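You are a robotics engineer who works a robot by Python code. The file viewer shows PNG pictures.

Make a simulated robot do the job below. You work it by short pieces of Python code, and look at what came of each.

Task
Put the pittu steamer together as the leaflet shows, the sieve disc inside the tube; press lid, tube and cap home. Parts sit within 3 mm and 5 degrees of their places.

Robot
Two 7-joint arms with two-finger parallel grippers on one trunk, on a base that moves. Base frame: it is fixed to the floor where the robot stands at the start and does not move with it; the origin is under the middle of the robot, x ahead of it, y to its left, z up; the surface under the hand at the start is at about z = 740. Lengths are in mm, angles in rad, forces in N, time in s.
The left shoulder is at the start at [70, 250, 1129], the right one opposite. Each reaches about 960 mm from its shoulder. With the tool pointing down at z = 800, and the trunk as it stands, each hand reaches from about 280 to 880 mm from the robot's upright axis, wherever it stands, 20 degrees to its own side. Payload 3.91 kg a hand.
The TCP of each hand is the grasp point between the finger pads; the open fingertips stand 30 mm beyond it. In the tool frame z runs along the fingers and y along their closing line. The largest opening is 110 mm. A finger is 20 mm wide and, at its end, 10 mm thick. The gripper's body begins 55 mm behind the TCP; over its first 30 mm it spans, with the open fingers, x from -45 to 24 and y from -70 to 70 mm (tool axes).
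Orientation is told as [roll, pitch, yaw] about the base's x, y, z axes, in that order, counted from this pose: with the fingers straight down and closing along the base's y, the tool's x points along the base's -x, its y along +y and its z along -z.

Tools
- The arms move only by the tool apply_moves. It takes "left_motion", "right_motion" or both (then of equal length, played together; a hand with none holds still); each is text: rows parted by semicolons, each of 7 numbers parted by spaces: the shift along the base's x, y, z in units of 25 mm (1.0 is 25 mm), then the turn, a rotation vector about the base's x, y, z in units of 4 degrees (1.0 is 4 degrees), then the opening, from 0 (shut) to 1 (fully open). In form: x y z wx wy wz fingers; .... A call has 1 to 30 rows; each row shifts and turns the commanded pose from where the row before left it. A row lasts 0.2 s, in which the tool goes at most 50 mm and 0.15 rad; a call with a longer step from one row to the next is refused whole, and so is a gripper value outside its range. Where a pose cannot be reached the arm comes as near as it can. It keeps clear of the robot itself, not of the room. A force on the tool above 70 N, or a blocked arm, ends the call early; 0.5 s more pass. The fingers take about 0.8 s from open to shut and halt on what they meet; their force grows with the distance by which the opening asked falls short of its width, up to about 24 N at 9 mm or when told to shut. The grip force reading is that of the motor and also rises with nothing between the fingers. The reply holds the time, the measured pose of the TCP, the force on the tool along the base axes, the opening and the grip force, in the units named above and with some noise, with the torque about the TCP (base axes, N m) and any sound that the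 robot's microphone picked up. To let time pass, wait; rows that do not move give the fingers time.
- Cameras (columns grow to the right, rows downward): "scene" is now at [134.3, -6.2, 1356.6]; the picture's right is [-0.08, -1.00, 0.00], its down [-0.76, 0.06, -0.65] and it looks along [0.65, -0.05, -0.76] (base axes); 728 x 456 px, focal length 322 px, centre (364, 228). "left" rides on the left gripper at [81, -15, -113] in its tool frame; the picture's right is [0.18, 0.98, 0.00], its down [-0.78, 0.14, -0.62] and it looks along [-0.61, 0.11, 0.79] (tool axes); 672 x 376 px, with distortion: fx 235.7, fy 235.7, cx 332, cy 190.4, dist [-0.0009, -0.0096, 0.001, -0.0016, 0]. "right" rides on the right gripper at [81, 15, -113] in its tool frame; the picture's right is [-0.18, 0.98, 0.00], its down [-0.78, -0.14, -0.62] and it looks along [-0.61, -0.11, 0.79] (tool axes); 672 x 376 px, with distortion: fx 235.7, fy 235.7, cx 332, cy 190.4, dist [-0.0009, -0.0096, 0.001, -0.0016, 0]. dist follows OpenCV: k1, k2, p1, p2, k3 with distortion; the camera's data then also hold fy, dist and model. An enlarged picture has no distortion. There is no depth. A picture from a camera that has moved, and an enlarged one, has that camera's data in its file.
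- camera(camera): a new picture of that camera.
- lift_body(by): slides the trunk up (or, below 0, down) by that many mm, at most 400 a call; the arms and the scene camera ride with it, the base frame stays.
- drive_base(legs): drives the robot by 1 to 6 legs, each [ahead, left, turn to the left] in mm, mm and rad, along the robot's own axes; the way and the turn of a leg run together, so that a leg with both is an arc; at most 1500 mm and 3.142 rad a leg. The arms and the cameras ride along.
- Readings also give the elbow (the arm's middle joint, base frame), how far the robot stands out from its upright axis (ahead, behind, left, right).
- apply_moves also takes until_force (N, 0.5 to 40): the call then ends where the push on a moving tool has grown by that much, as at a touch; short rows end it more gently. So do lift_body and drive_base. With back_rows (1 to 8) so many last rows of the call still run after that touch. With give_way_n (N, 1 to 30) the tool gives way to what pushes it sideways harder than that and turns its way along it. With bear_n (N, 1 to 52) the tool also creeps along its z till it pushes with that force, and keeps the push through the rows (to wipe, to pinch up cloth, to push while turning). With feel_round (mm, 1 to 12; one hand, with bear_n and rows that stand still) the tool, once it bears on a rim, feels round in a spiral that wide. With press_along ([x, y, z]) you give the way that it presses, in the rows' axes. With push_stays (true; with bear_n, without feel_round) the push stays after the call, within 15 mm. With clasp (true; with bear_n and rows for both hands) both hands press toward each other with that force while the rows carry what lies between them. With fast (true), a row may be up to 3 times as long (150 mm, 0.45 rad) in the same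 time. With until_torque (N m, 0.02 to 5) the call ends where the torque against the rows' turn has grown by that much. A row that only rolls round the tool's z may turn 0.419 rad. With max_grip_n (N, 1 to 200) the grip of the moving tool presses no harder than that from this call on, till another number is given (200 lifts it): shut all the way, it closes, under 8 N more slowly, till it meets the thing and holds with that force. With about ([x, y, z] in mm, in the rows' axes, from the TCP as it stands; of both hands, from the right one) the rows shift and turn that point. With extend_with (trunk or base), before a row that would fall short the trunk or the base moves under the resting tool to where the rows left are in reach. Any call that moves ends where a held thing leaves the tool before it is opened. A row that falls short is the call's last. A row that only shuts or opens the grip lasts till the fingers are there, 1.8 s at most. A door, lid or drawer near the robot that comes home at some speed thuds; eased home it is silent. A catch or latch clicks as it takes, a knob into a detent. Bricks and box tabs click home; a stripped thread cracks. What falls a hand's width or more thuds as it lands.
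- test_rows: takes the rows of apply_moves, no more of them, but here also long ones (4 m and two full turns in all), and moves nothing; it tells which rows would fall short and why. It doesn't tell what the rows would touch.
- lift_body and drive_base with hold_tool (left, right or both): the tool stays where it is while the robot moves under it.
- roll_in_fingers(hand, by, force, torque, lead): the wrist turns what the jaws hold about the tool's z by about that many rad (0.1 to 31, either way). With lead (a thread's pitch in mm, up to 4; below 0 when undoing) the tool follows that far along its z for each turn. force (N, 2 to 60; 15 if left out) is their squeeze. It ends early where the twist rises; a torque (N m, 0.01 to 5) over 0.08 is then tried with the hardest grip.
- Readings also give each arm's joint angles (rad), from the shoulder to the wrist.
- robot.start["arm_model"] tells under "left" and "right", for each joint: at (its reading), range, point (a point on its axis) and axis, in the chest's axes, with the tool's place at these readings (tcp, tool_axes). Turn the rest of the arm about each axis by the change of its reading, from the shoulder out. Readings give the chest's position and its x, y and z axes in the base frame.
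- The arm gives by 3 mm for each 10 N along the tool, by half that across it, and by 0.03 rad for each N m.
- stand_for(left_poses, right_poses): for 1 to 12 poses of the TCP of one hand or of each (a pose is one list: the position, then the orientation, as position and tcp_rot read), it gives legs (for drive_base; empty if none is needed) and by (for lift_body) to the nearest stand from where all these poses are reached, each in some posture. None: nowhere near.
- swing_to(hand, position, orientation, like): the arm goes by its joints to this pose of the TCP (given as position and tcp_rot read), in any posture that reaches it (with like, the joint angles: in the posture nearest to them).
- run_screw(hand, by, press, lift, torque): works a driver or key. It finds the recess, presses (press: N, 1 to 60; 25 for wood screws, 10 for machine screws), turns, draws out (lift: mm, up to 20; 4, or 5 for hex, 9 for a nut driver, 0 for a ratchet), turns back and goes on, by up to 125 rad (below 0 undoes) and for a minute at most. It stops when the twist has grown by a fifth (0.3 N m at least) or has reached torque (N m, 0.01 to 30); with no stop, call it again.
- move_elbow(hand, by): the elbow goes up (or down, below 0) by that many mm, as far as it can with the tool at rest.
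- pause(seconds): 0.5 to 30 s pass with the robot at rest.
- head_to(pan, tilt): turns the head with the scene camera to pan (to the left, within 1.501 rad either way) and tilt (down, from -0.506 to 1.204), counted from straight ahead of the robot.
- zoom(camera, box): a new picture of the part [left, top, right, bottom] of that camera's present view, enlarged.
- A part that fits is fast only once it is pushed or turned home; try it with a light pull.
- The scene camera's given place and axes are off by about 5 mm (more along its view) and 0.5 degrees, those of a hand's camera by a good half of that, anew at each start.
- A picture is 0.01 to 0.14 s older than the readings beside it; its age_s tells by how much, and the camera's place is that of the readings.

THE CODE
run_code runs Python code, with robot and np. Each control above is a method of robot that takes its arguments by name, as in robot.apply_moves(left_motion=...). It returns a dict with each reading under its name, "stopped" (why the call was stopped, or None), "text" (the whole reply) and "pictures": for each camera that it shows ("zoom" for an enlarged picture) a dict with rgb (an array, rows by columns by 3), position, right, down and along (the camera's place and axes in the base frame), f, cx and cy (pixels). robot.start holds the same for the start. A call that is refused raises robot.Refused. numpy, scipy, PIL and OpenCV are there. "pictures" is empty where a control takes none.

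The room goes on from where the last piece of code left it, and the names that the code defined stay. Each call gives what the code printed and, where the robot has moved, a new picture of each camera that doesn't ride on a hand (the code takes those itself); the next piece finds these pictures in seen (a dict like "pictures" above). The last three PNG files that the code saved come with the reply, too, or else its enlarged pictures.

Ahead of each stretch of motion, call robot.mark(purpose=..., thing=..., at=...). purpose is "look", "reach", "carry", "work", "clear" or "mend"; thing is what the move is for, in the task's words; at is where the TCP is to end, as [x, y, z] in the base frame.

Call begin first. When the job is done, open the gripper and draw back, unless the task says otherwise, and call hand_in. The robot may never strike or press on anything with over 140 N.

Request:
begin()

```text
The code runs in /workdir/runs/start0.
time_s: 0.0
left_position: [528.5, 286.8, 1036.0]
left_tcp_rot: [0.002, 0.002, 0.0]
left_wrist_force: [0.8, 0.2, -1.1]
left_wrist_torque: [0.0, 0.01, 0.0]
left_opening: 110.1
left_gripper_force: 0.1
left_joint angles: [1.292, 0.904, -0.944, 1.948, 1.552, -2.009, 0.984]
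left_elbow: [324.9, 557.5, 1067.5]
right_position: [459.9, -199.9, 1030.3]
right_tcp_rot: [-0.001, 0.002, -0.001]
right_wrist_force: [0.4, -0.3, 0.5]
right_wrist_torque: [0.0, -0.02, 0.0]
right_opening: 110.1
right_gripper_force: 0.0
right_joint angles: [1.299, 0.782, -0.976, 2.161, -1.513, 2.009, -1.808]
right_elbow: [357.6, -520.1, 1059.5]
trunk travel left (down, up): [-564.0, 376.0]
robot x, y, heading: [2.0, 0.6, 0.0]
stands out: [585.0, 290.0, 639.0, 602.0]
chest position: [4.0, -1.2, 1132.6]
chest axes: [[1.0, 0.0, -0.0035], [0.0, 1.0, -0.0002], [0.0035, 0.0002, 1.0]]
head pan, tilt: [-0.08, 0.862]
at 0 s; pictures: scene
```

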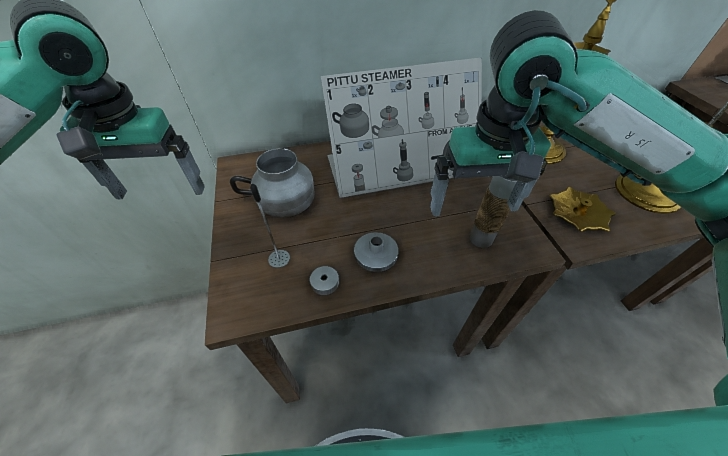

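```python
from PIL import Image
def save(p,name):
    Image.fromarray(p['rgb']).save(name)
print(robot.start.keys())
r=robot.zoom(camera='scene',box=[315,50,495,200]); save(r['pictures']['zoom'],'a.png'); print(r['text'])
r=robot.zoom(camera='scene',box=[215,135,415,305]); save(r['pictures']['zoom'],'b.png')
r=robot.zoom(camera='scene',box=[420,140,580,270]); save(r['pictures']['zoom'],'c.png')
```

```text
dict_keys(['stopped', 'text', 'time_s', 'left_position', 'left_tcp_rot', 'left_wrist_force', 'left_wrist_torque', 'left_opening', 'left_gripper_force', 'left_joint angles', 'left_elbow', 'right_position', 'right_tcp_rot', 'right_wrist_force', 'right_wrist_torque', 'right_opening', 'right_gripper_force', 'right_joint angles', 'right_elbow', 'trunk travel left (down, up)', 'robot x, y, heading', 'stands out', 'chest position', 'chest axes', 'head pan, tilt', 'pictures', 'arm_model'])
3.04 times; it has an f, cx and cy of its own
at 0 s; pictures: a.png, b.png, c.png
```

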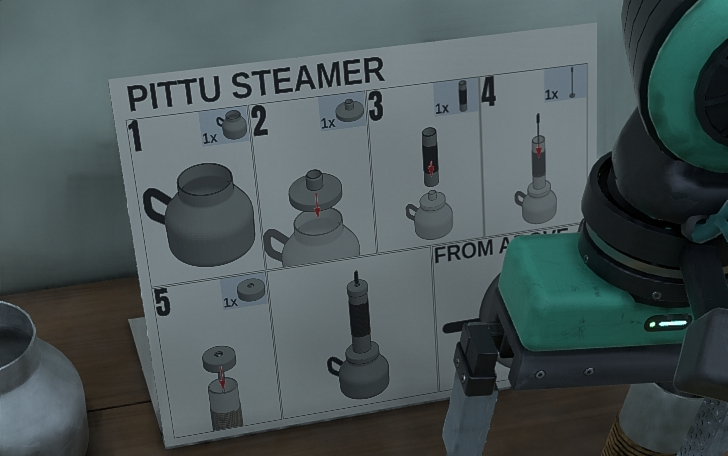

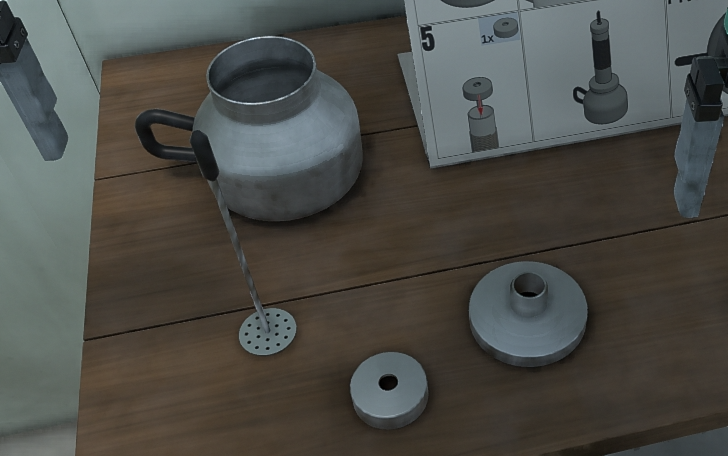

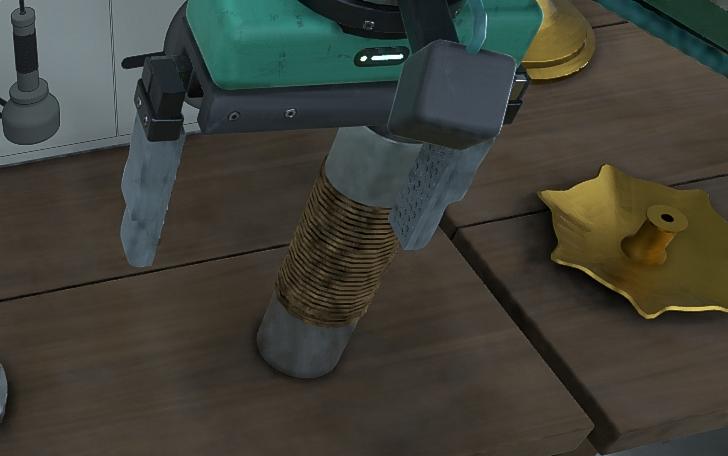

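```python
r=robot.zoom(camera='scene',box=[400,62,490,137]); save(r['pictures']['zoom'],'a.png'); print(r['text'])
L0=robot.camera(camera='left')['pictures']['left']; save(L0,'b.png')
R0=robot.camera(camera='right')['pictures']['right']; save(R0,'c.png')
for p in (L0,R0,robot.start['pictures']['scene']):
    print({k:v for k,v in p.items() if k!='rgb'})
print(robot.start['arm_model'])
```

```text
6.08 times; it has an f, cx and cy of its own
{'position': array([ 448.3,  271.3, 1152.1]), 'right': array([-1.792e-01,  9.839e-01, -9.000e-04]), 'down': array([0.7771, 0.142 , 0.6132]), 'along': array([ 0.6034,  0.1091, -0.7899]), 'f': 235.7, 'cx': 332.0, 'cy': 190.4, 'fy': 235.7, 'dist': array([-0.0009, -0.0096,  0.001 , -0.0016,  0.    ]), 'model': 'radial', 'age_s': 0.123}
{'position': array([ 379. , -183.9, 1143.9]), 'right': array([ 0.1786,  0.9839, -0.0017]), 'down': array([ 0.777 , -0.1399,  0.6138]), 'along': array([ 0.6036, -0.111 , -0.7895]), 'f': 235.7, 'cx': 332.0, 'cy': 190.4, 'fy': 235.7, 'dist': array([-0.0009, -0.0096,  0.001 , -0.0016,  0.    ]), 'model': 'radial', 'age_s': 0.113}
{'position': array([ 134.3,   -6.2, 1356.6]), 'right': array([-8.090e-02, -9.967e-01,  4.000e-04]), 'down': array([-0.7594,  0.0614, -0.6477]), 'along': array([ 0.6455, -0.0528, -0.7619]), 'f': 322.0, 'cx': 364.0, 'cy': 228.0, 'age_s': 0.11}
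{'left': {'at': [1.29189, 0.90338, -0.94352, 1.94726, 1.55142, -2.008, 0.98489], 'range': [[-1.15192, 2.96706], [-0.40143, 2.56563], [-2.56563, 2.56563], [0.03491, 2.51327], [-2.86234, 2.86234], [-2.00713, 2.00713], [-3.00197, 3.00197]], 'point': [[66.0, 174.2, -2.4], [66.0, 249.8, -2.4], [137.5, 344.1, -22.6], [319.7, 554.0, -61.8], [395.5, 475.5, -11.6], [520.9, 285.6, 95.6], [521.3, 285.6, 40.6]], 'axis': [[0.0, -1.0, -0.0002], [0.2718, -0.0002, 0.9623], [-0.5957, -0.7854, 0.1681], [0.2235, -0.3631, -0.9045], [-0.4985, 0.7549, -0.4262], [-0.8331, -0.553, -0.0052], [-0.006, -0.0003, 1.0]], 'slides': [False, False, False, False, False, False, False], 'tcp': [522.1, 285.6, -94.4], 'tool_axes': [[-1.0, -0.0002, -0.006], [-0.0002, 1.0, 0.0003], [0.006, 0.0003, -1.0]]}, 'right': {'at': [1.29835, 0.78156, -0.97599, 2.16124, -1.51355, 2.00835, -1.80764], 'range': [[-1.15192, 2.96706], [-0.40143, 2.56563], [-2.56563, 2.56563], [0.03491, 2.51327], [-2.86234, 2.86234], [-2.00713, 2.00713], [-3.00197, 3.00197]], 'point': [[66.0, -174.6, -2.5], [66.0, -250.2, -2.5], [148.2, -334.7, -25.1], [354.0, -520.2, -70.3], [398.1, -421.1, -18.8], [451.0, -199.6, 88.2], [451.3, -199.6, 33.2]], 'axis': [[0.0, -1.0, -0.0002], [-0.2656, 0.0002, -0.9641], [0.6843, -0.7044, -0.1887], [-0.1605, -0.3978, 0.9033], [0.21, 0.8805, 0.4251], [-0.9721, 0.2347, -0.006], [0.0062, 0.0, -1.0]], 'slides': [False, False, False, False, False, False, False], 'tcp': [452.1, -199.6, -101.8], 'tool_axes': [[-1.0, 0.0001, -0.0062], [0.0001, 1.0, 0.0], [0.0062, 0.0, -1.0]]}}
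at 0 s; pictures: a.png, b.png, c.png
```

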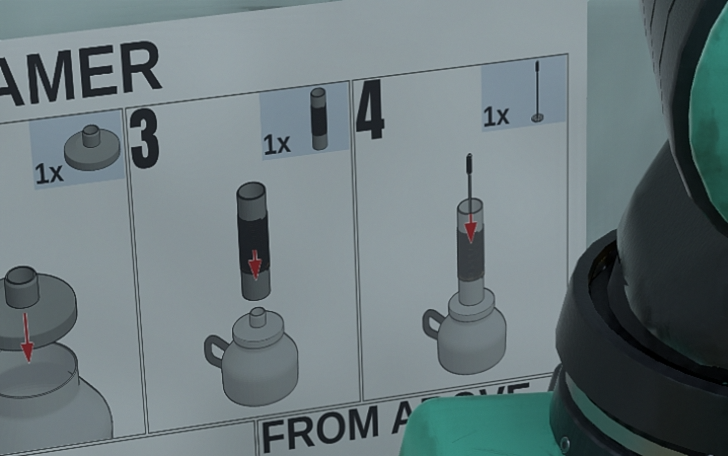

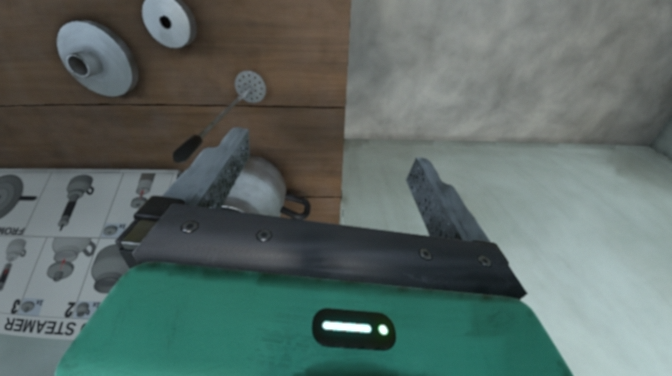

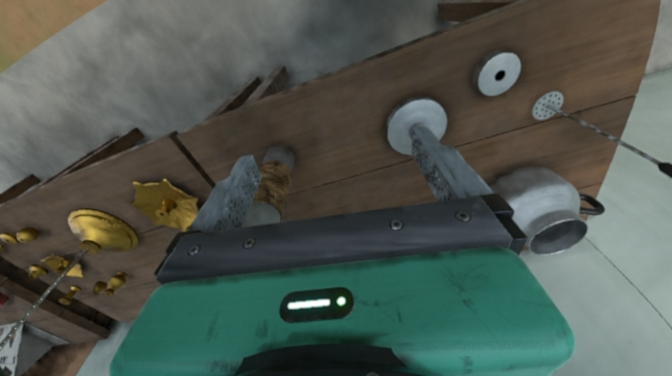

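```python
def zoom(cam,box,name=None):
    p=robot.zoom(camera=cam,box=box)['pictures']['zoom']
    if name: save(p,name)
    return p
Zpot=zoom('scene',[215,143,335,219],'a.png')
Zlid=zoom('scene',[295,225,415,301],'b.png')
Zrod=zoom('scene',[210,180,350,275],'c.png')
for p in (Zpot,Zlid,Zrod): print({k:v for k,v in p.items() if k!='rgb'}, p['rgb'].shape)
```

```text
{'position': array([ 134.3,   -6.2, 1356.6]), 'right': array([-8.090e-02, -9.967e-01,  4.000e-04]), 'down': array([-0.7594,  0.0614, -0.6477]), 'along': array([ 0.6455, -0.0528, -0.7619]), 'f': 1932.3, 'cx': 898.0, 'cy': 510.0, 'age_s': 0.11} (456, 728, 3)
{'position': array([ 134.3,   -6.2, 1356.6]), 'right': array([-8.090e-02, -9.967e-01,  4.000e-04]), 'down': array([-0.7594,  0.0614, -0.6477]), 'along': array([ 0.6455, -0.0528, -0.7619]), 'f': 1932.3, 'cx': 418.0, 'cy': 18.0, 'age_s': 0.11} (456, 728, 3)
{'position': array([ 134.3,   -6.2, 1356.6]), 'right': array([-8.090e-02, -9.967e-01,  4.000e-04]), 'down': array([-0.7594,  0.0614, -0.6477]), 'along': array([ 0.6455, -0.0528, -0.7619]), 'f': 1545.8, 'cx': 767.2, 'cy': 230.4, 'age_s': 0.11} (456, 728, 3)
at 0 s; pictures: a.png, b.png, c.png
```

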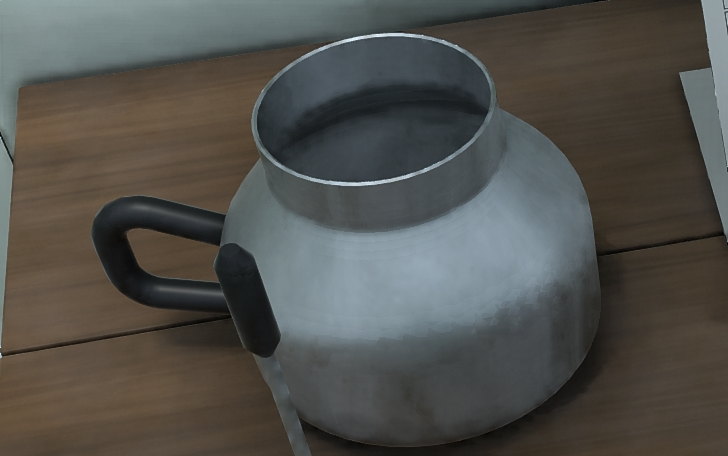

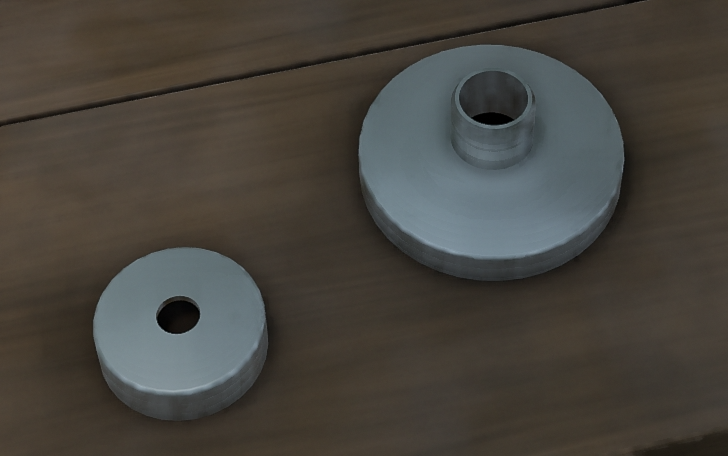

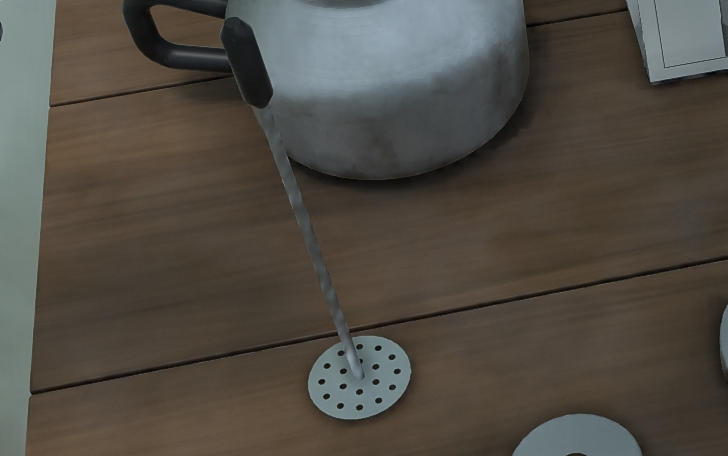

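```python
ZL1=zoom('left',[40,0,220,110],'a.png')
ZL2=zoom('left',[140,60,320,175],'b.png')
ZR1=zoom('right',[470,150,672,270],'c.png')
for p in (ZL1,ZL2,ZR1): print({k:v for k,v in p.items() if k!='rgb'}, p['rgb'].shape)
```

```text
{'position': array([ 448.3,  271.3, 1152.1]), 'right': array([-1.792e-01,  9.839e-01, -9.000e-04]), 'down': array([0.7771, 0.142 , 0.6132]), 'along': array([ 0.6034,  0.1091, -0.7899]), 'f': 728.6, 'cx': 986.4, 'cy': 626.5, 'age_s': 0.123} (378, 672, 3)
{'position': array([ 448.3,  271.3, 1152.1]), 'right': array([-1.792e-01,  9.839e-01, -9.000e-04]), 'down': array([0.7771, 0.142 , 0.6132]), 'along': array([ 0.6034,  0.1091, -0.7899]), 'f': 764.3, 'cx': 668.7, 'cy': 427.3, 'age_s': 0.123} (378, 672, 3)
{'position': array([ 379. , -183.9, 1143.9]), 'right': array([ 0.1786,  0.9839, -0.0017]), 'down': array([ 0.777 , -0.1399,  0.6138]), 'along': array([ 0.6036, -0.111 , -0.7895]), 'f': 692.2, 'cx': -405.0, 'cy': 128.5, 'age_s': 0.113} (378, 672, 3)
at 0 s; pictures: a.png, b.png, c.png
```

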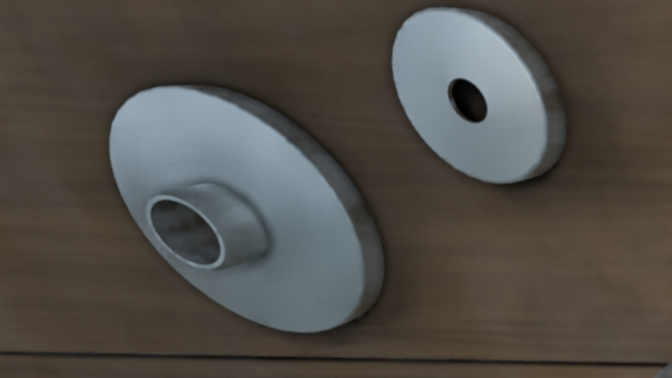

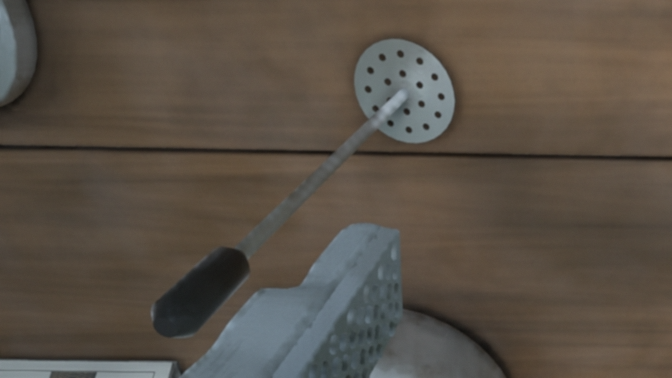

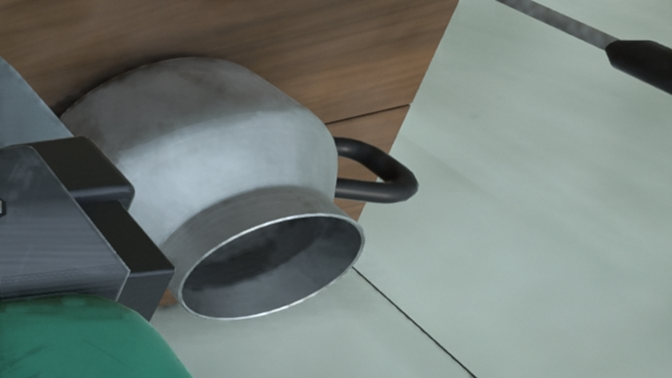

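```python
ZR2=zoom('right',[370,35,590,165],'a.png')
ZR3=zoom('right',[190,130,370,240],'b.png')
Ztube=zoom('scene',[430,165,570,255],'c.png')
for p in (ZR2,ZR3,Ztube): print({k:v for k,v in p.items() if k!='rgb'}, p['rgb'].shape)
```

```text
{'position': array([ 379. , -183.9, 1143.9]), 'right': array([ 0.1786,  0.9839, -0.0017]), 'down': array([ 0.777 , -0.1399,  0.6138]), 'along': array([ 0.6036, -0.111 , -0.7895]), 'f': 653.1, 'cx': -88.9, 'cy': 448.0, 'age_s': 0.113} (378, 672, 3)
{'position': array([ 379. , -183.9, 1143.9]), 'right': array([ 0.1786,  0.9839, -0.0017]), 'down': array([ 0.777 , -0.1399,  0.6138]), 'along': array([ 0.6036, -0.111 , -0.7895]), 'f': 808.2, 'cx': 514.1, 'cy': 207.4, 'age_s': 0.113} (378, 672, 3)
{'position': array([ 134.3,   -6.2, 1356.6]), 'right': array([-8.090e-02, -9.967e-01,  4.000e-04]), 'down': array([-0.7594,  0.0614, -0.6477]), 'along': array([ 0.6455, -0.0528, -0.7619]), 'f': 1631.7, 'cx': -325.1, 'cy': 319.2, 'age_s': 0.11} (456, 728, 3)
at 0 s; pictures: a.png, b.png, c.png
```

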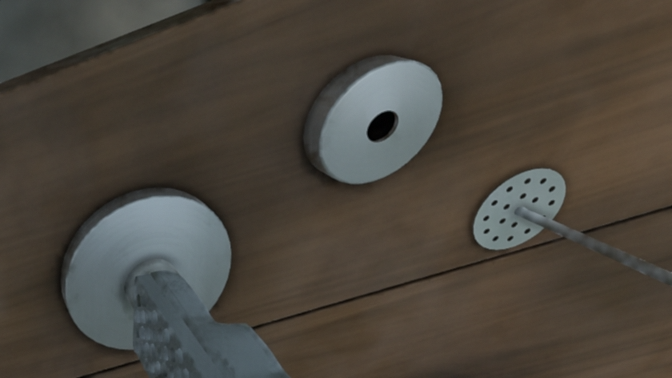

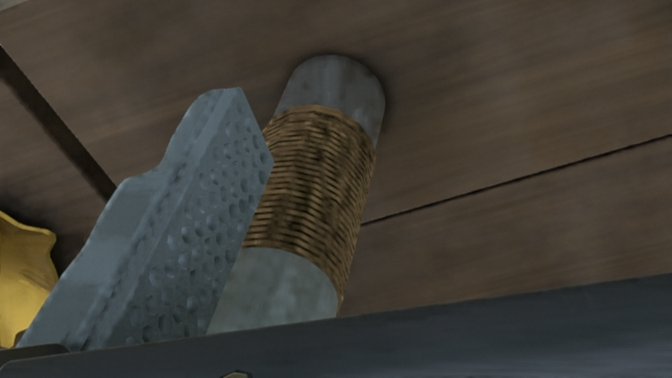

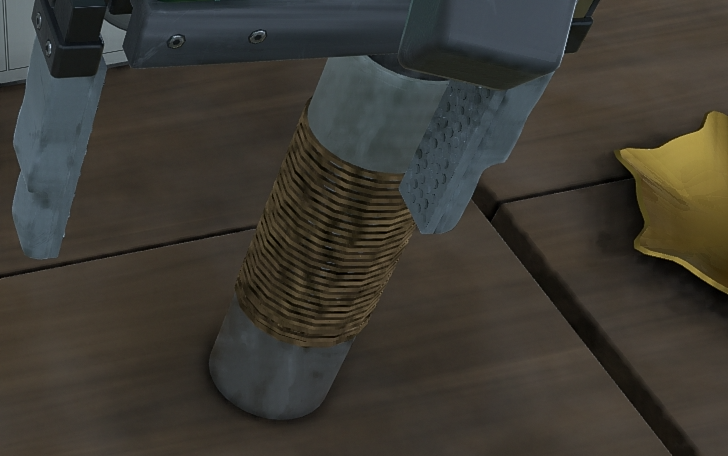

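```python
import cv2
from scipy.optimize import least_squares
from scipy.spatial.transform import Rotation as Rot
np.set_printoptions(precision=2,suppress=True)
def ray(p,u,v):
    d=p['along']+p['right']*(u-p['cx'])/p['f']+p['down']*(v-p['cy'])/p['f']
    return np.array(p['position'],float),d/np.linalg.norm(d)
def onz(p,u,v,z):
    o,d=ray(p,u,v); return o+d*(z-o[2])/d[2]
def proj(p,X):
    X=np.atleast_2d(X)-p['position']
    z=X@p['along']
    return np.stack([p['cx']+p['f']*(X@p['right'])/z,p['cy']+p['f']*(X@p['down'])/z],1)
def tri(*obs):
    A=np.zeros((3,3));b=np.zeros(3)
    rs=[ray(*o) for o in obs]
    for o,d in rs:
        M=np.eye(3)-np.outer(d,d);A+=M;b+=M@o
    X=np.linalg.solve(A,b)
    return X,[round(float(np.linalg.norm(np.cross(X-o,d))),1) for o,d in rs]
print('cap hole',tri((Zlid,178.5,315),(ZL1,467.5,100),(ZR2,382.5,126)))
print('cap hole LR',tri((ZL1,467.5,100),(ZR2,382.5,126)))
print('disc',tri((Zrod,359.5,377),(ZL2,404.5,91),(ZR2,519,209)))
print('disc LR',tri((ZL2,404.5,91),(ZR2,519,209)))
print('nozzle top',tri((Zlid,493,98),(ZL1,185.5,231.5)))
print('pot rim',tri((Zpot,374,109),(ZR1,271,266)))
print('rod top',tri((Zrod,233,24),(ZL2,166,322)))
print('handle bottom',tri((Zrod,260,100),(ZL2,238,256),(ZR1,612,46)))
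print('tube base',onz(Ztube,270,370,740),onz(ZR3,335,100,740))
```

```text
cap hole (array([502.83,  49.99, 762.11]), [3.0, 1.6, 1.7])
cap hole LR (array([501.92,  50.59, 760.17]), [0.3, 0.3])
disc (array([574.22, 156.  , 741.79]), [3.7, 1.6, 2.7])
disc LR (array([573.37, 157.17, 739.34]), [0.9, 0.9])
nozzle top (array([572.22, -69.59, 789.2 ]), [1.4, 1.4])
pot rim (array([760.51, 150.04, 875.1 ]), [4.1, 4.1])
rod top (array([575.94, 155.54, 971.11]), [0.4, 0.4])
handle bottom (array([575.86, 156.03, 928.39]), [2.8, 0.4, 3.1])
tube base [ 601.41 -332.98  740.  ] [ 592.74 -327.91  740.  ]
at 0 s; pictures: none, as the robot has not moved
```

```python
S0=robot.start['pictures']['scene']
for uv in [(206,346),(565,262),(218,158)]: print('table',onz(S0,*uv,740))
for uv in [(0,335),(205,295)]: print('wall foot',onz(S0,*uv,0))
print('wall corner',onz(L0,650,143,0), onz(L0,345,140,0))
print('leg',onz(S0,290,400,0),onz(S0,460,354,0))
print('leaflet',onz(S0,341,197,740),onz(S0,430,182,740),onz(S0,328,155,740))
print('tube top front',[ (z,onz(Ztube,410,75,z)) for z in (920,940,960,980)])
print(robot.stand_for(right_poses=[[572,-70,799,0,0,0],[760,150,915,0,0,0.5],[595,-330,910,0,0,0],[760,150,1100,0,0,0.5]])['text'])
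print(robot.stand_for(right_poses=[[572,-70,799,0,0,0],[760,150,915,0,0,0.5],[595,-330,910,0,0,0],[760,150,1100,0,0,0.5]],left_poses=[[575,156,960,0,0,0],[760,150,1330,0,0,0],[502,50,772,0,0,0]])['text'])
Zleaf=zoom('left',[0,165,160,290],'a.png')
Zleaf2=zoom('scene',[335,125,455,200],'b.png')
```

```text
table [385.34 276.83 740.  ]
table [ 516.73 -502.78  740.  ]
table [975.19 376.67 740.  ]
wall foot [ 806.79 1512.38    0.  ]
wall foot [932.1 677.7   0. ]
wall corner [ 707.02 2045.25    0.  ] [982.84 437.66   0.  ]
leg [450.75 249.76   0.  ] [ 567.54 -441.72    0.  ]
leaflet [772.77   4.8  740.  ] [ 813.65 -251.13  740.  ] [963.01  38.62 740.  ]
tube top front [(920, array([ 608.94, -341.81,  920.  ])), (940, array([ 587.2 , -326.44,  940.  ])), (960, array([ 565.45, -311.06,  960.  ])), (980, array([ 543.71, -295.69,  980.  ]))]
legs: [[150.0, 75.0, 0.0], [0.0, 0.0, 0.262]]
by: 0.0
legs: [[150.0, 75.0, 0.0]]
by: 100.0
at 0 s; pictures: scene, a.png, b.png
```

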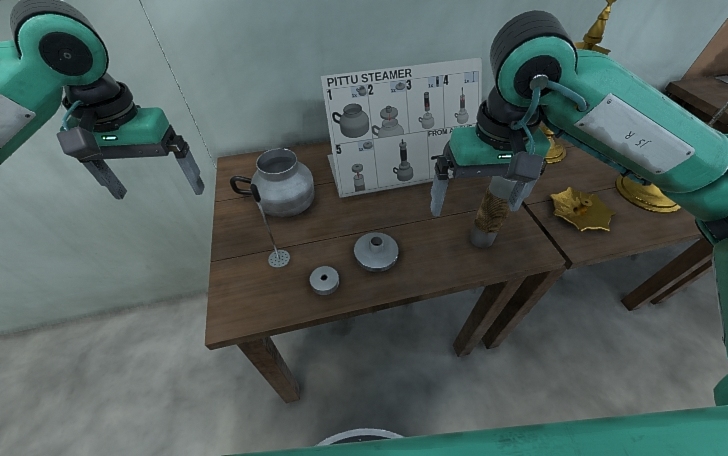

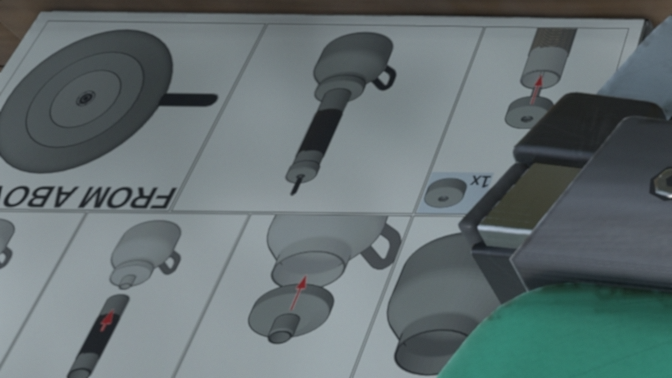

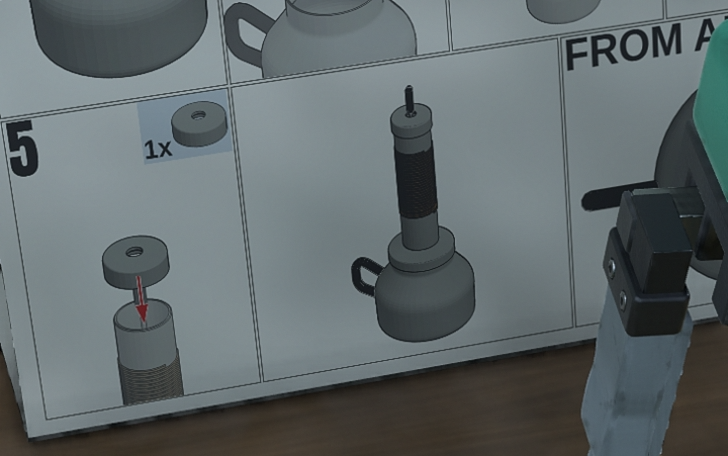

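```python
robot.mark(purpose='reach',thing='lid',at=[572,-70,800])
r=robot.drive_base(legs=[[88,50,0.167]])
print(r['text'])
last=r
R1=robot.camera(camera='right')['pictures']['right']; save(R1,'a.png')
L1=robot.camera(camera='left')['pictures']['left']; save(L1,'b.png')
```

```text
time_s: 1.8
left_position: [558.3, 426.5, 1036.8]
left_tcp_rot: [0.0, 0.001, 0.165]
left_wrist_force: [1.0, -0.4, 0.3]
left_wrist_torque: [0.0, 0.03, 0.0]
left_opening: 110.1
left_gripper_force: 0.1
left_joint angles: [1.293, 0.902, -0.942, 1.946, 1.553, -2.009, 0.984]
left_elbow: [310.2, 655.2, 1067.9]
right_position: [569.9, -63.4, 1028.6]
right_tcp_rot: [-0.002, 0.001, 0.167]
right_wrist_force: [-0.4, 0.4, 0.5]
right_wrist_torque: [0.03, -0.04, -0.03]
right_opening: 110.1
right_gripper_force: 0.2
right_joint angles: [1.299, 0.78, -0.976, 2.161, -1.513, 2.009, -1.806]
right_elbow: [523.0, -398.4, 1058.2]
trunk travel left (down, up): [-564.0, 376.0]
robot x, y, heading: [81.7, 60.2, 0.162]
stands out: [585.0, 290.0, 639.0, 602.0]
chest position: [88.0, 57.4, 1132.4]
chest axes: [[0.9862, 0.1655, -0.0033], [-0.1655, 0.9862, 0.0], [0.0032, 0.0005, 1.0]]
head pan, tilt: [-0.08, 0.862]
at 2 s; pictures: scene, a.png, b.png
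```

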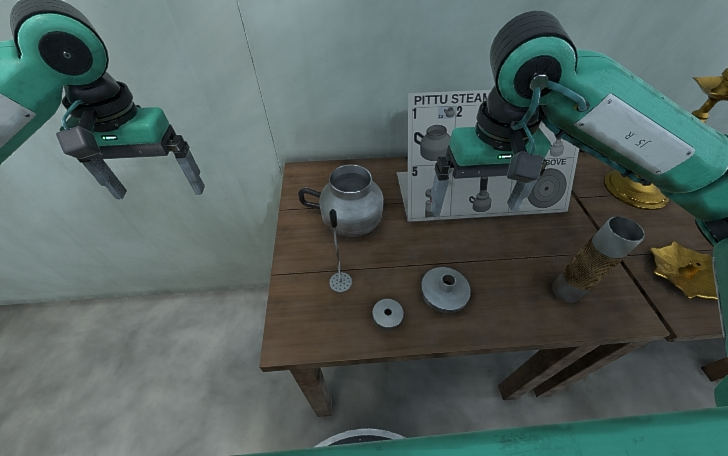

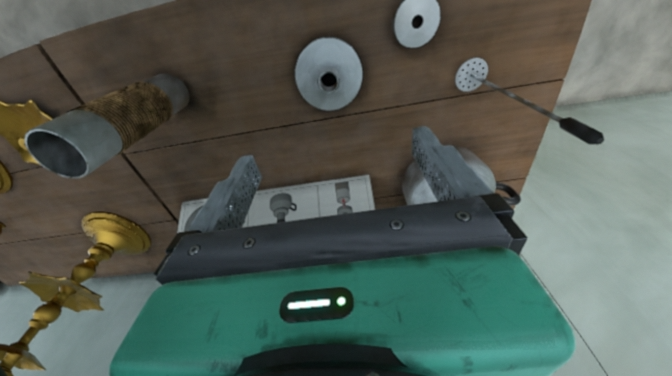

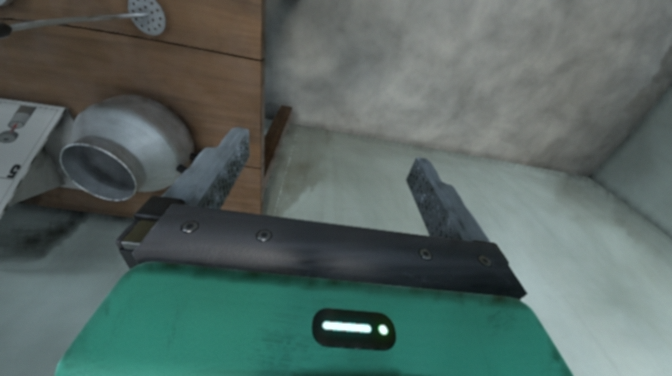

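```python
Z1lid=zoom('right',[255,30,405,118],'a.png')
Z1tube=zoom('right',[15,65,205,185],'b.png')
Z1pot=zoom('left',[40,85,220,210],'c.png')
```

```text
at 2 s; pictures: a.png, b.png, c.png
```

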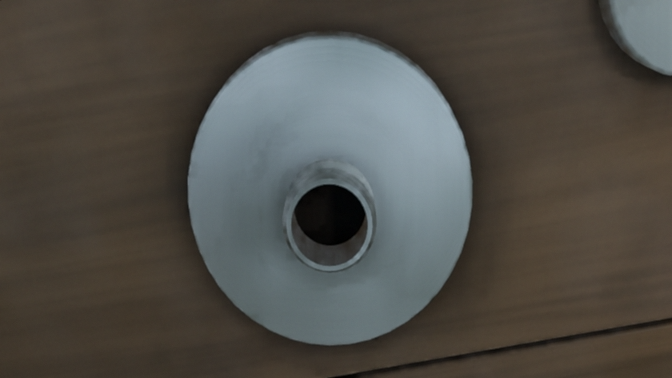

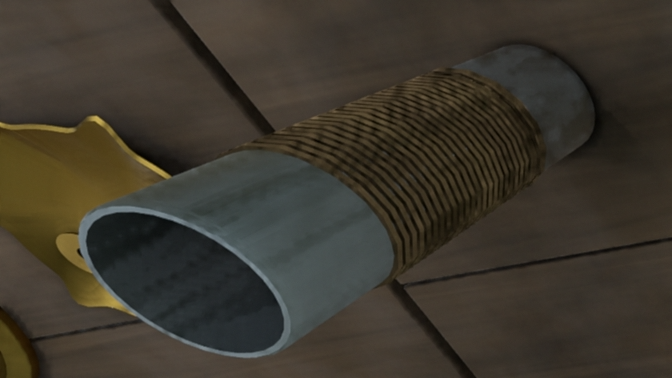

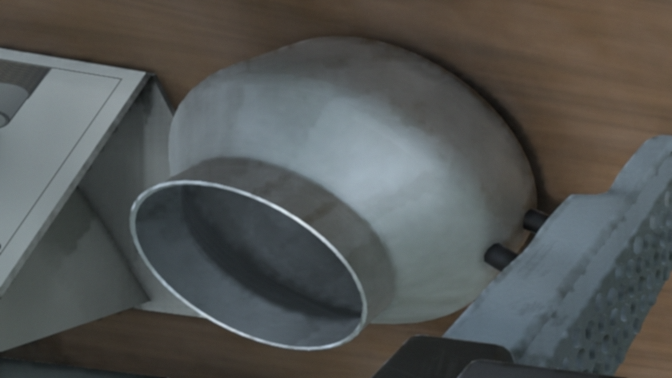

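```python
S1pot=zoom('scene',[285,160,405,236],'a.png')
S1lid=zoom('scene',[362,258,482,334],'b.png')
S1tube=zoom('scene',[530,210,675,308],'c.png')
```

```text
at 2 s; pictures: a.png, b.png, c.png
```

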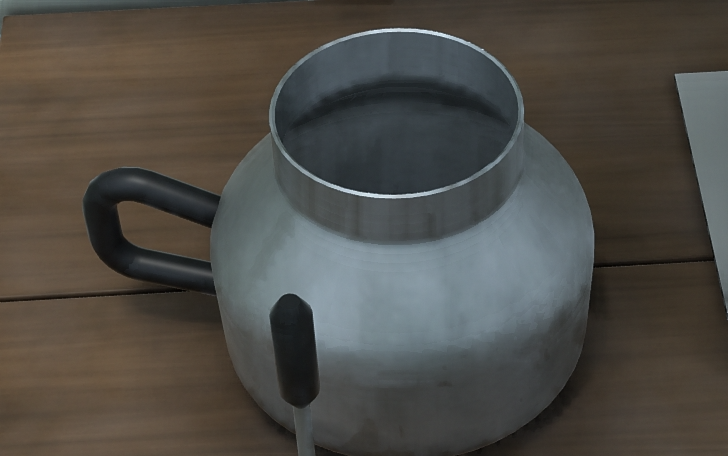

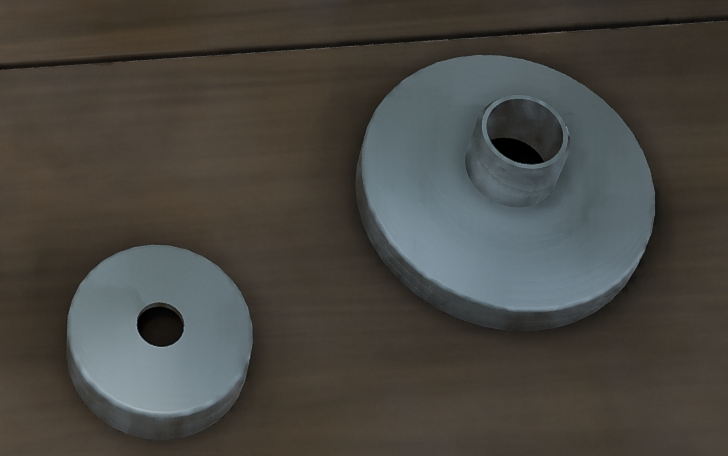

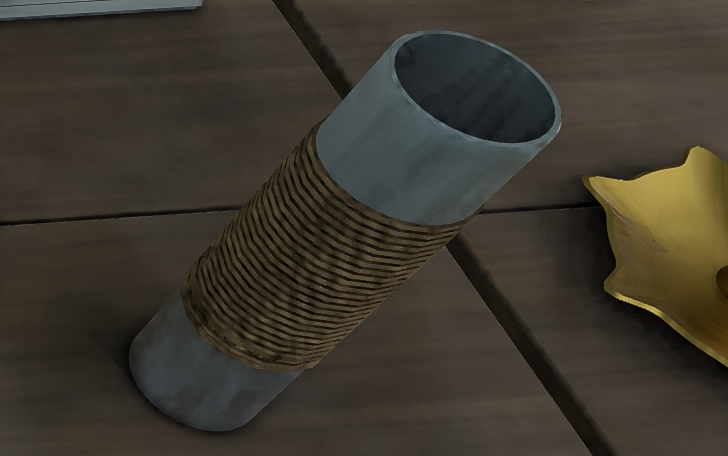

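```python
S1rod=zoom('scene',[270,203,410,297],'a.png')
Z1rod=zoom('right',[380,0,620,150],'b.png')
Z1rodL=zoom('left',[0,0,180,70],'c.png')
```

```text
at 2 s; pictures: a.png, b.png, c.png
```

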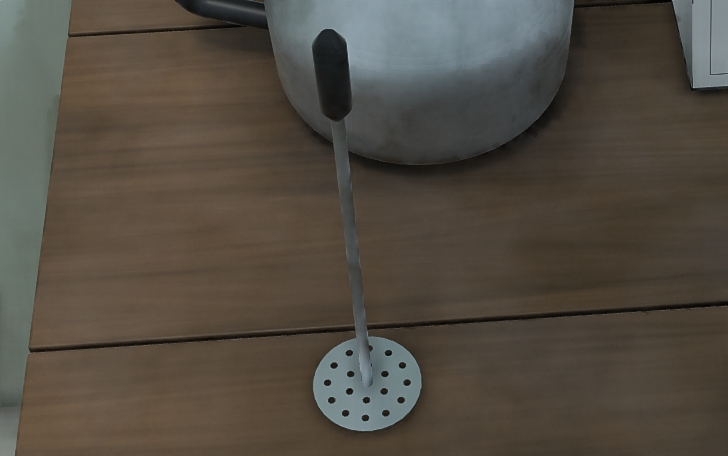

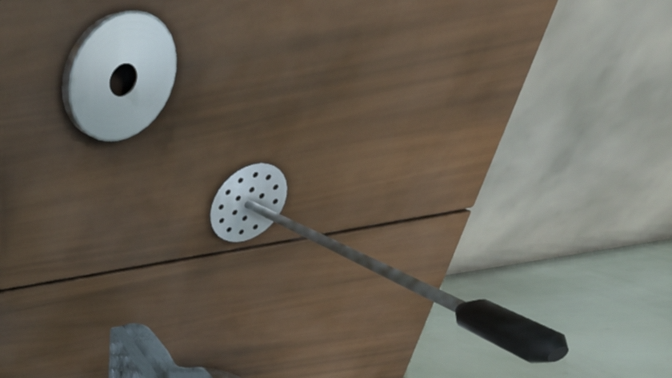

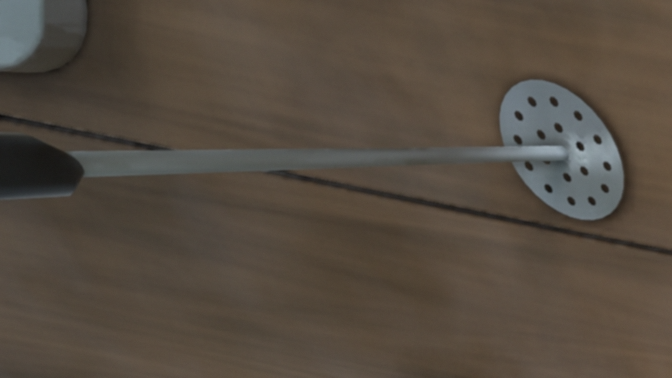

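```python
from scipy.ndimage import map_coordinates, gaussian_filter
def circ(c,R,th,n=(0,0,1)):
    n=np.array(n,float);n/=np.linalg.norm(n)
    a=np.array([1.,0,0]);a-=n*(a@n);a/=np.linalg.norm(a);b=np.cross(n,a)
    return np.array(c)+R*(np.cos(th)[:,None]*a+np.sin(th)[:,None]*b)
def backz(p,uv,z):
    d=p['along']+np.outer((uv[:,0]-p['cx'])/p['f'],p['right'])+np.outer((uv[:,1]-p['cy'])/p['f'],p['down'])
    return p['position']+d*((z-p['position'][2])/d[:,2])[:,None]
def trace(p,c,R,mode,search=(8,4,3),arcs=((0,360),),N=120,fixR=False):
    # mode: 'out' bright inside -> dark outside ; 'in' dark inside -> bright outside ; 'ridge'; 'any'
    g=gaussian_filter(p['rgb'].astype(float)@np.array([0.1,0.4,0.5]),0.8)
    c=np.array(c,float)
    th=np.concatenate([np.radians(np.arange(a,b,360/N)) for a,b in arcs])
    for s in search:
        P=proj(p,circ(c,R,th));T=proj(p,circ(c,R,th+1e-3))-P
        n=np.stack([T[:,1],-T[:,0]],1);n/=np.linalg.norm(n,axis=1)[:,None]
        o=proj(p,circ(c,R+0.1,th))-P;n*=np.sign((n*o).sum(1))[:,None]
        t=np.arange(-s,s+.01,0.2)
        def S(d): 
            Q=P[:,None]+n[:,None]*(t+d)[None,:,None]
            return map_coordinates(g,[Q[...,1],Q[...,0]],order=1,mode='nearest')
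        if mode=='out': sc=S(-1)-S(1)
        elif mode=='in': sc=S(1)-S(-1)
        elif mode=='any': sc=abs(S(1)-S(-1))
        else: sc=(S(-1)+S(0)+S(1))/3-np.maximum(S(-4),S(4))*0.5-np.minimum(S(-4),S(4))*0.0
        k=sc.argmax(1);E=P+n*t[k][:,None]
        h,w=g.shape
        ok=(k>0)&(k<len(t)-1)&(E[:,0]>3)&(E[:,0]<w-4)&(E[:,1]>3)&(E[:,1]<h-4)&(sc.max(1)>2)
        E=E[ok];X=backz(p,E,c[2])
        mmpp=np.linalg.norm(c-p['position'])/p['f']
        f=lambda q:np.hypot(X[:,0]-q[0],X[:,1]-q[1])-(R if fixR else q[2])
        q=least_squares(f,[c[0],c[1],R],loss='cauchy',f_scale=0.6*mmpp).x
        res=f(q);c[:2]=q[:2]
        if not fixR:R=q[2]
    inl=abs(res)<1.3*mmpp
    return dict(p=p,uv=E[inl],c=c,R=R,rms=res[inl].std(),n=int(inl.sum()))
def tr(p,u,v,z,R,mode,**k): return trace(p,onz(p,u,v,z),R,mode,**k)
OBS=[]
def add(name,cam,shot,t):
    t.update(name=name,cam=cam,shot=shot);OBS.append(t);print(name,cam,shot,t['c'],round(t['R'],2),round(t['rms'],2),t['n'])
add('pot','scene',0,tr(Zpot,375,105,875,47,'ridge',search=(10,5,3)))
add('pot','scene',1,tr(S1pot,396,109,875,47,'ridge',search=(10,5,3)))
add('pot','right',0,tr(ZR1,268,268,875,47,'ridge',search=(10,5,3)))
add('pot','left',1,tr(Z1pot,252,268,875,47,'ridge',search=(10,5,3)))
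add('hole','scene',0,tr(Zlid,178.5,315,760,8,'in',search=(4,3,2)))
add('hole','scene',1,tr(S1lid,160.5,325,760,8,'in',search=(4,3,2)))
add('hole','left',0,tr(ZL1,467.5,100,760,8,'in',search=(4,3,2)))
add('hole','right',0,tr(ZR2,382.5,126,760,8,'in',search=(4,3,2)))
add('hole','right',1,tr(Z1rod,123,80,760,8,'in',search=(4,3,2)))
add('disc','scene',0,tr(Zrod,359.5,377,741,26,'out'))
add('disc','scene',1,tr(S1rod,367,383,741,26,'out'))
add('disc','left',0,tr(ZL2,404.5,91,741,26,'out'))
add('disc','left',1,tr(Z1rodL,563,151,741,26,'out'))
add('disc','right',0,tr(ZR2,519,209,741,26,'out'))
add('disc','right',1,tr(Z1rod,248,203,741,26,'out'))
add('noz','scene',0,tr(Zlid,493,98,789,12.5,'in',search=(4,3,2)))
add('noz','scene',1,tr(S1lid,524.5,131,789,12.5,'in',search=(4,3,2)))
add('noz','left',0,tr(ZL1,185.5,231.5,789,12.5,'in',search=(4,3,2)))
add('noz','right',1,tr(Z1lid,329,225,789,12.5,'in',search=(4,3,2)))
print(tri((S1tube,474,86),(Z1tube,190,285)))
add('tube','scene',1,tr(S1tube,474,86,945,27,'in'))
add('tube','right',1,tr(Z1tube,190,285,945,27,'in',search=(12,6,3)))
def sheet(obs,name,cols=5,sz=240):
    ims=[]
    for t in obs:
        im=t['p']['rgb'].copy();uv=t['uv'];m=(uv.min(0)+uv.max(0))/2;h=max((uv.max(0)-uv.min(0)).max()/2*1.25,20)
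        s=sz/(2*h);M=np.array([[s,0,-(m[0]-h)*s],[0,s,-(m[1]-h)*s]])
        o=cv2.warpAffine(im,M,(sz,sz),flags=cv2.INTER_CUBIC);o=np.clip(o*1.5,0,255).astype(np.uint8)
        for q in uv@M[:,:2].T+M[:,2]: cv2.circle(o,(int(round(q[0])),int(round(q[1]))),1,(255,0,0),-1)
        ims.append(o)
    while len(ims)%cols: ims.append(np.zeros_like(ims[0]))
    Image.fromarray(np.vstack([np.hstack(ims[i:i+cols]) for i in range(0,len(ims),cols)])).save(name)
sheet(OBS,'a.png')
```

```text
pot scene 0 [769.24 151.15 875.  ] 47.15 0.21 119
pot scene 1 [769.75 151.09 875.  ] 47.13 0.18 119
pot right 0 [757.34 146.4  875.  ] 46.01 0.32 95
pot left 1 [768.88 150.97 875.  ] 47.66 0.2 120
hole scene 0 [507.73  49.61 760.  ] 7.82 0.09 116
hole scene 1 [508.26  49.81 760.  ] 7.84 0.08 120
hole left 0 [502.43  50.22 760.  ] 7.82 0.1 120
hole right 0 [501.78  50.6  760.  ] 7.57 0.11 120
hole right 1 [503.06  50.41 760.  ] 7.53 0.12 120
disc scene 0 [579.52 155.43 741.  ] 24.6 0.14 119
disc scene 1 [579.96 155.51 741.  ] 24.59 0.11 116
disc left 0 [574.62 157.32 741.  ] 24.98 0.09 119
disc left 1 [575.12 156.25 741.  ] 24.89 0.1 117
disc right 0 [572.22 155.42 741.  ] 24.35 0.11 117
disc right 1 [573.53 155.11 741.  ] 24.36 0.12 117
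noz scene 0 [574.3  -70.27 789.  ] 12.81 0.1 120
noz scene 1 [575.13 -69.6  789.  ] 12.82 0.07 120
noz left 0 [571.5  -68.71 789.  ] 12.85 0.08 120
noz right 1 [570.59 -68.51 789.  ] 12.56 0.07 120
(array([ 593.2 , -325.19,  951.09]), [3.2, 3.2])
tube scene 1 [ 602.36 -334.82  945.  ] 25.7 0.13 120
tube right 1 [ 594.54 -329.51  945.  ] 25.47 0.09 120
at 2 s; pictures: a.png
```

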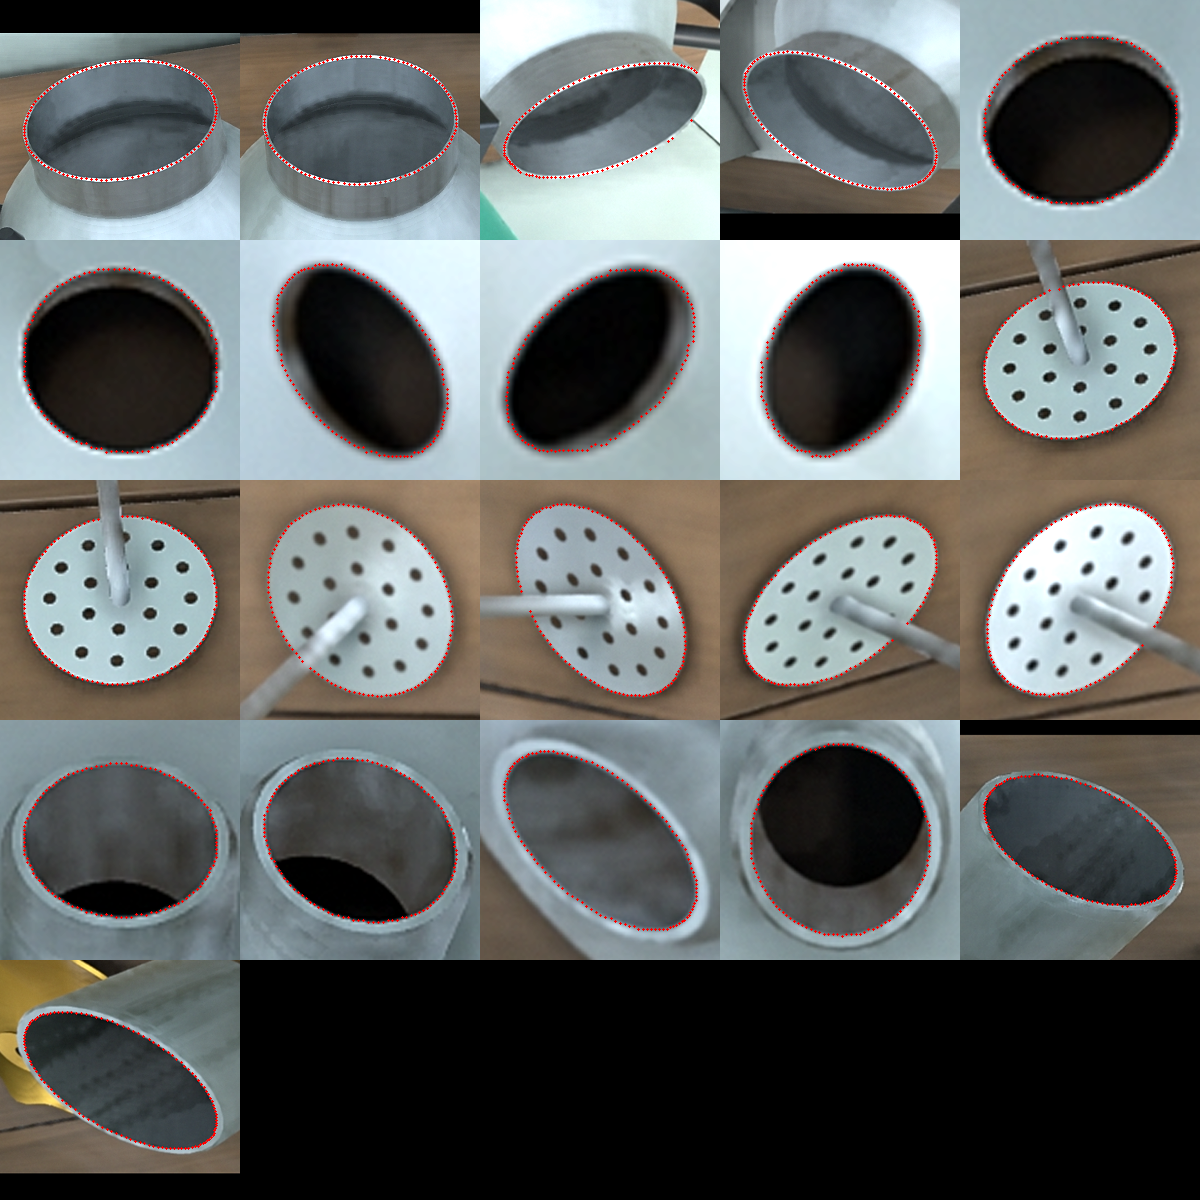

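```python
CAMS=['scene','left','right']
def corr(p,k,s=None):
    A=np.stack([p['right'],p['down'],p['along']],1)
    U,_,V=np.linalg.svd(A);A=U@V
    B=A@Rot.from_rotvec(k[3:6]*1e-3).as_matrix();pos=p['position']+A@k[:3]
    if s is not None:
        B=Rot.from_rotvec(s[3:]*1e-3).as_matrix()@B;pos=pos+s[:3]
    q=dict(p);q.update(position=pos,right=B[:,0],down=B[:,1],along=B[:,2],f=p['f']*(1+k[6]*1e-3),cx=p['cx']-0.5,cy=p['cy']-0.5);return q
def BA(OBS,fs=0.01,extra=None,verbose=True):
    names=sorted({o['name'] for o in OBS});shots=sorted({(o['cam'],o['shot']) for o in OBS})
    x0=[np.zeros(21)]+[np.r_[[o for o in OBS if o['name']==n][0]['c'],[o for o in OBS if o['name']==n][0]['R']] for n in names]+[np.zeros(6*len(shots))]
    x0=np.concatenate(x0);nb=21+4*len(names)
    sig=np.r_[4,4,7,7,7,7,fs, 2.2,2.2,4,4,4,4,fs, 2.2,2.2,4,4,4,4,fs]
    def f(x):
        res=[x[:21]/sig,x[nb:]/np.tile([.3,.3,.3,.7,.7,.7],len(shots))]
        for o in OBS:
            i=CAMS.index(o['cam']);j=names.index(o['name']);s=shots.index((o['cam'],o['shot']))
            p=corr(o['p'],x[7*i:7*i+7],x[nb+6*s:nb+6*s+6]);c=x[21+4*j:25+4*j]
            X=backz(p,o['uv'],c[2]);res.append((np.hypot(X[:,0]-c[0],X[:,1]-c[1])-c[3])/(max(o['rms'],0.08)*np.sqrt(len(X))*0.8))
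        if extra: res.append(extra(x[:21].reshape(3,7)))
        return np.concatenate(res)
    s=least_squares(f,x0);x=s.x;sd=np.sqrt(np.diag(np.linalg.inv(s.jac.T@s.jac)))
    K={c:x[7*i:7*i+7] for i,c in enumerate(CAMS)};C={n:x[21+4*j:25+4*j] for j,n in enumerate(names)}
    if verbose:
        print('cost',2*s.cost)
        for i,c in enumerate(CAMS):print(c,K[c],sd[7*i:7*i+7])
        for j,n in enumerate(names):print(n,C[n],sd[21+4*j:25+4*j])
    return K,C
K,C=BA(OBS)
K2,C2=BA(OBS,fs=8)
FR1=zoom('right',[200,140,300,200]);FR2=zoom('right',[390,115,490,175])
FL1=zoom('left',[180,115,280,175]);FL2=zoom('left',[380,145,480,205])
Image.fromarray(np.vstack([FR1['rgb'],FR2['rgb']])).save('a.png')
Image.fromarray(np.vstack([FL1['rgb'],FL2['rgb']])).save('b.png')
st1=last
```

```text
cost 51.95920746414297
scene [-2.92 -1.36 -2.16 -6.39 -1.16  2.41 -0.  ] [1.62 1.82 2.29 2.21 2.08 1.92 0.01]
left [-0.52 -0.74  5.71  2.84 -1.81  1.98  0.  ] [1.45 1.6  2.65 2.55 2.51 1.96 0.01]
right [ 0.97  0.99 -3.42 -3.51  0.32  1.36  0.  ] [1.65 1.59 2.67 2.12 1.82 1.86 0.01]
disc [574.81 159.09 741.92  24.56] [2.27 1.54 2.96 0.09]
hole [503.53  53.56 760.63   7.73] [2.15 1.55 2.9  0.04]
noz [572.31 -66.72 785.94  12.82] [2.36 1.76 2.87 0.05]
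pot [765.65 154.26 874.22  46.95] [2.68 1.72 2.74 0.18]
tube [ 592.97 -325.65  950.09   25.25] [2.63 2.41 2.71 0.13]
cost 50.90083353866086
scene [-2.82 -1.42 -1.32 -6.29 -1.16  2.26 -0.18] [1.69 1.87 3.46 2.3  2.21 1.95 4.6 ]
left [-0.5  -0.89  5.05  2.33 -2.04  1.4   5.18] [1.45 1.62 2.82 2.6  2.55 2.05 5.3 ]
right [ 0.83  1.04 -3.22 -3.95  0.39  1.32  2.08] [1.66 1.6  2.85 2.26 1.95 1.89 4.96]
disc [575.7  159.07 740.95  24.59] [2.49 1.54 3.19 0.09]
hole [504.28  53.45 759.82   7.74] [2.33 1.55 3.06 0.04]
noz [573.13 -66.89 785.14  12.83] [2.56 1.77 3.03 0.06]
pot [766.64 154.27 873.38  47.  ] [2.91 1.72 2.92 0.19]
tube [ 593.43 -325.54  949.84   25.23] [2.73 2.49 2.8  0.14]
at 2 s; pictures: a.png, b.png
```

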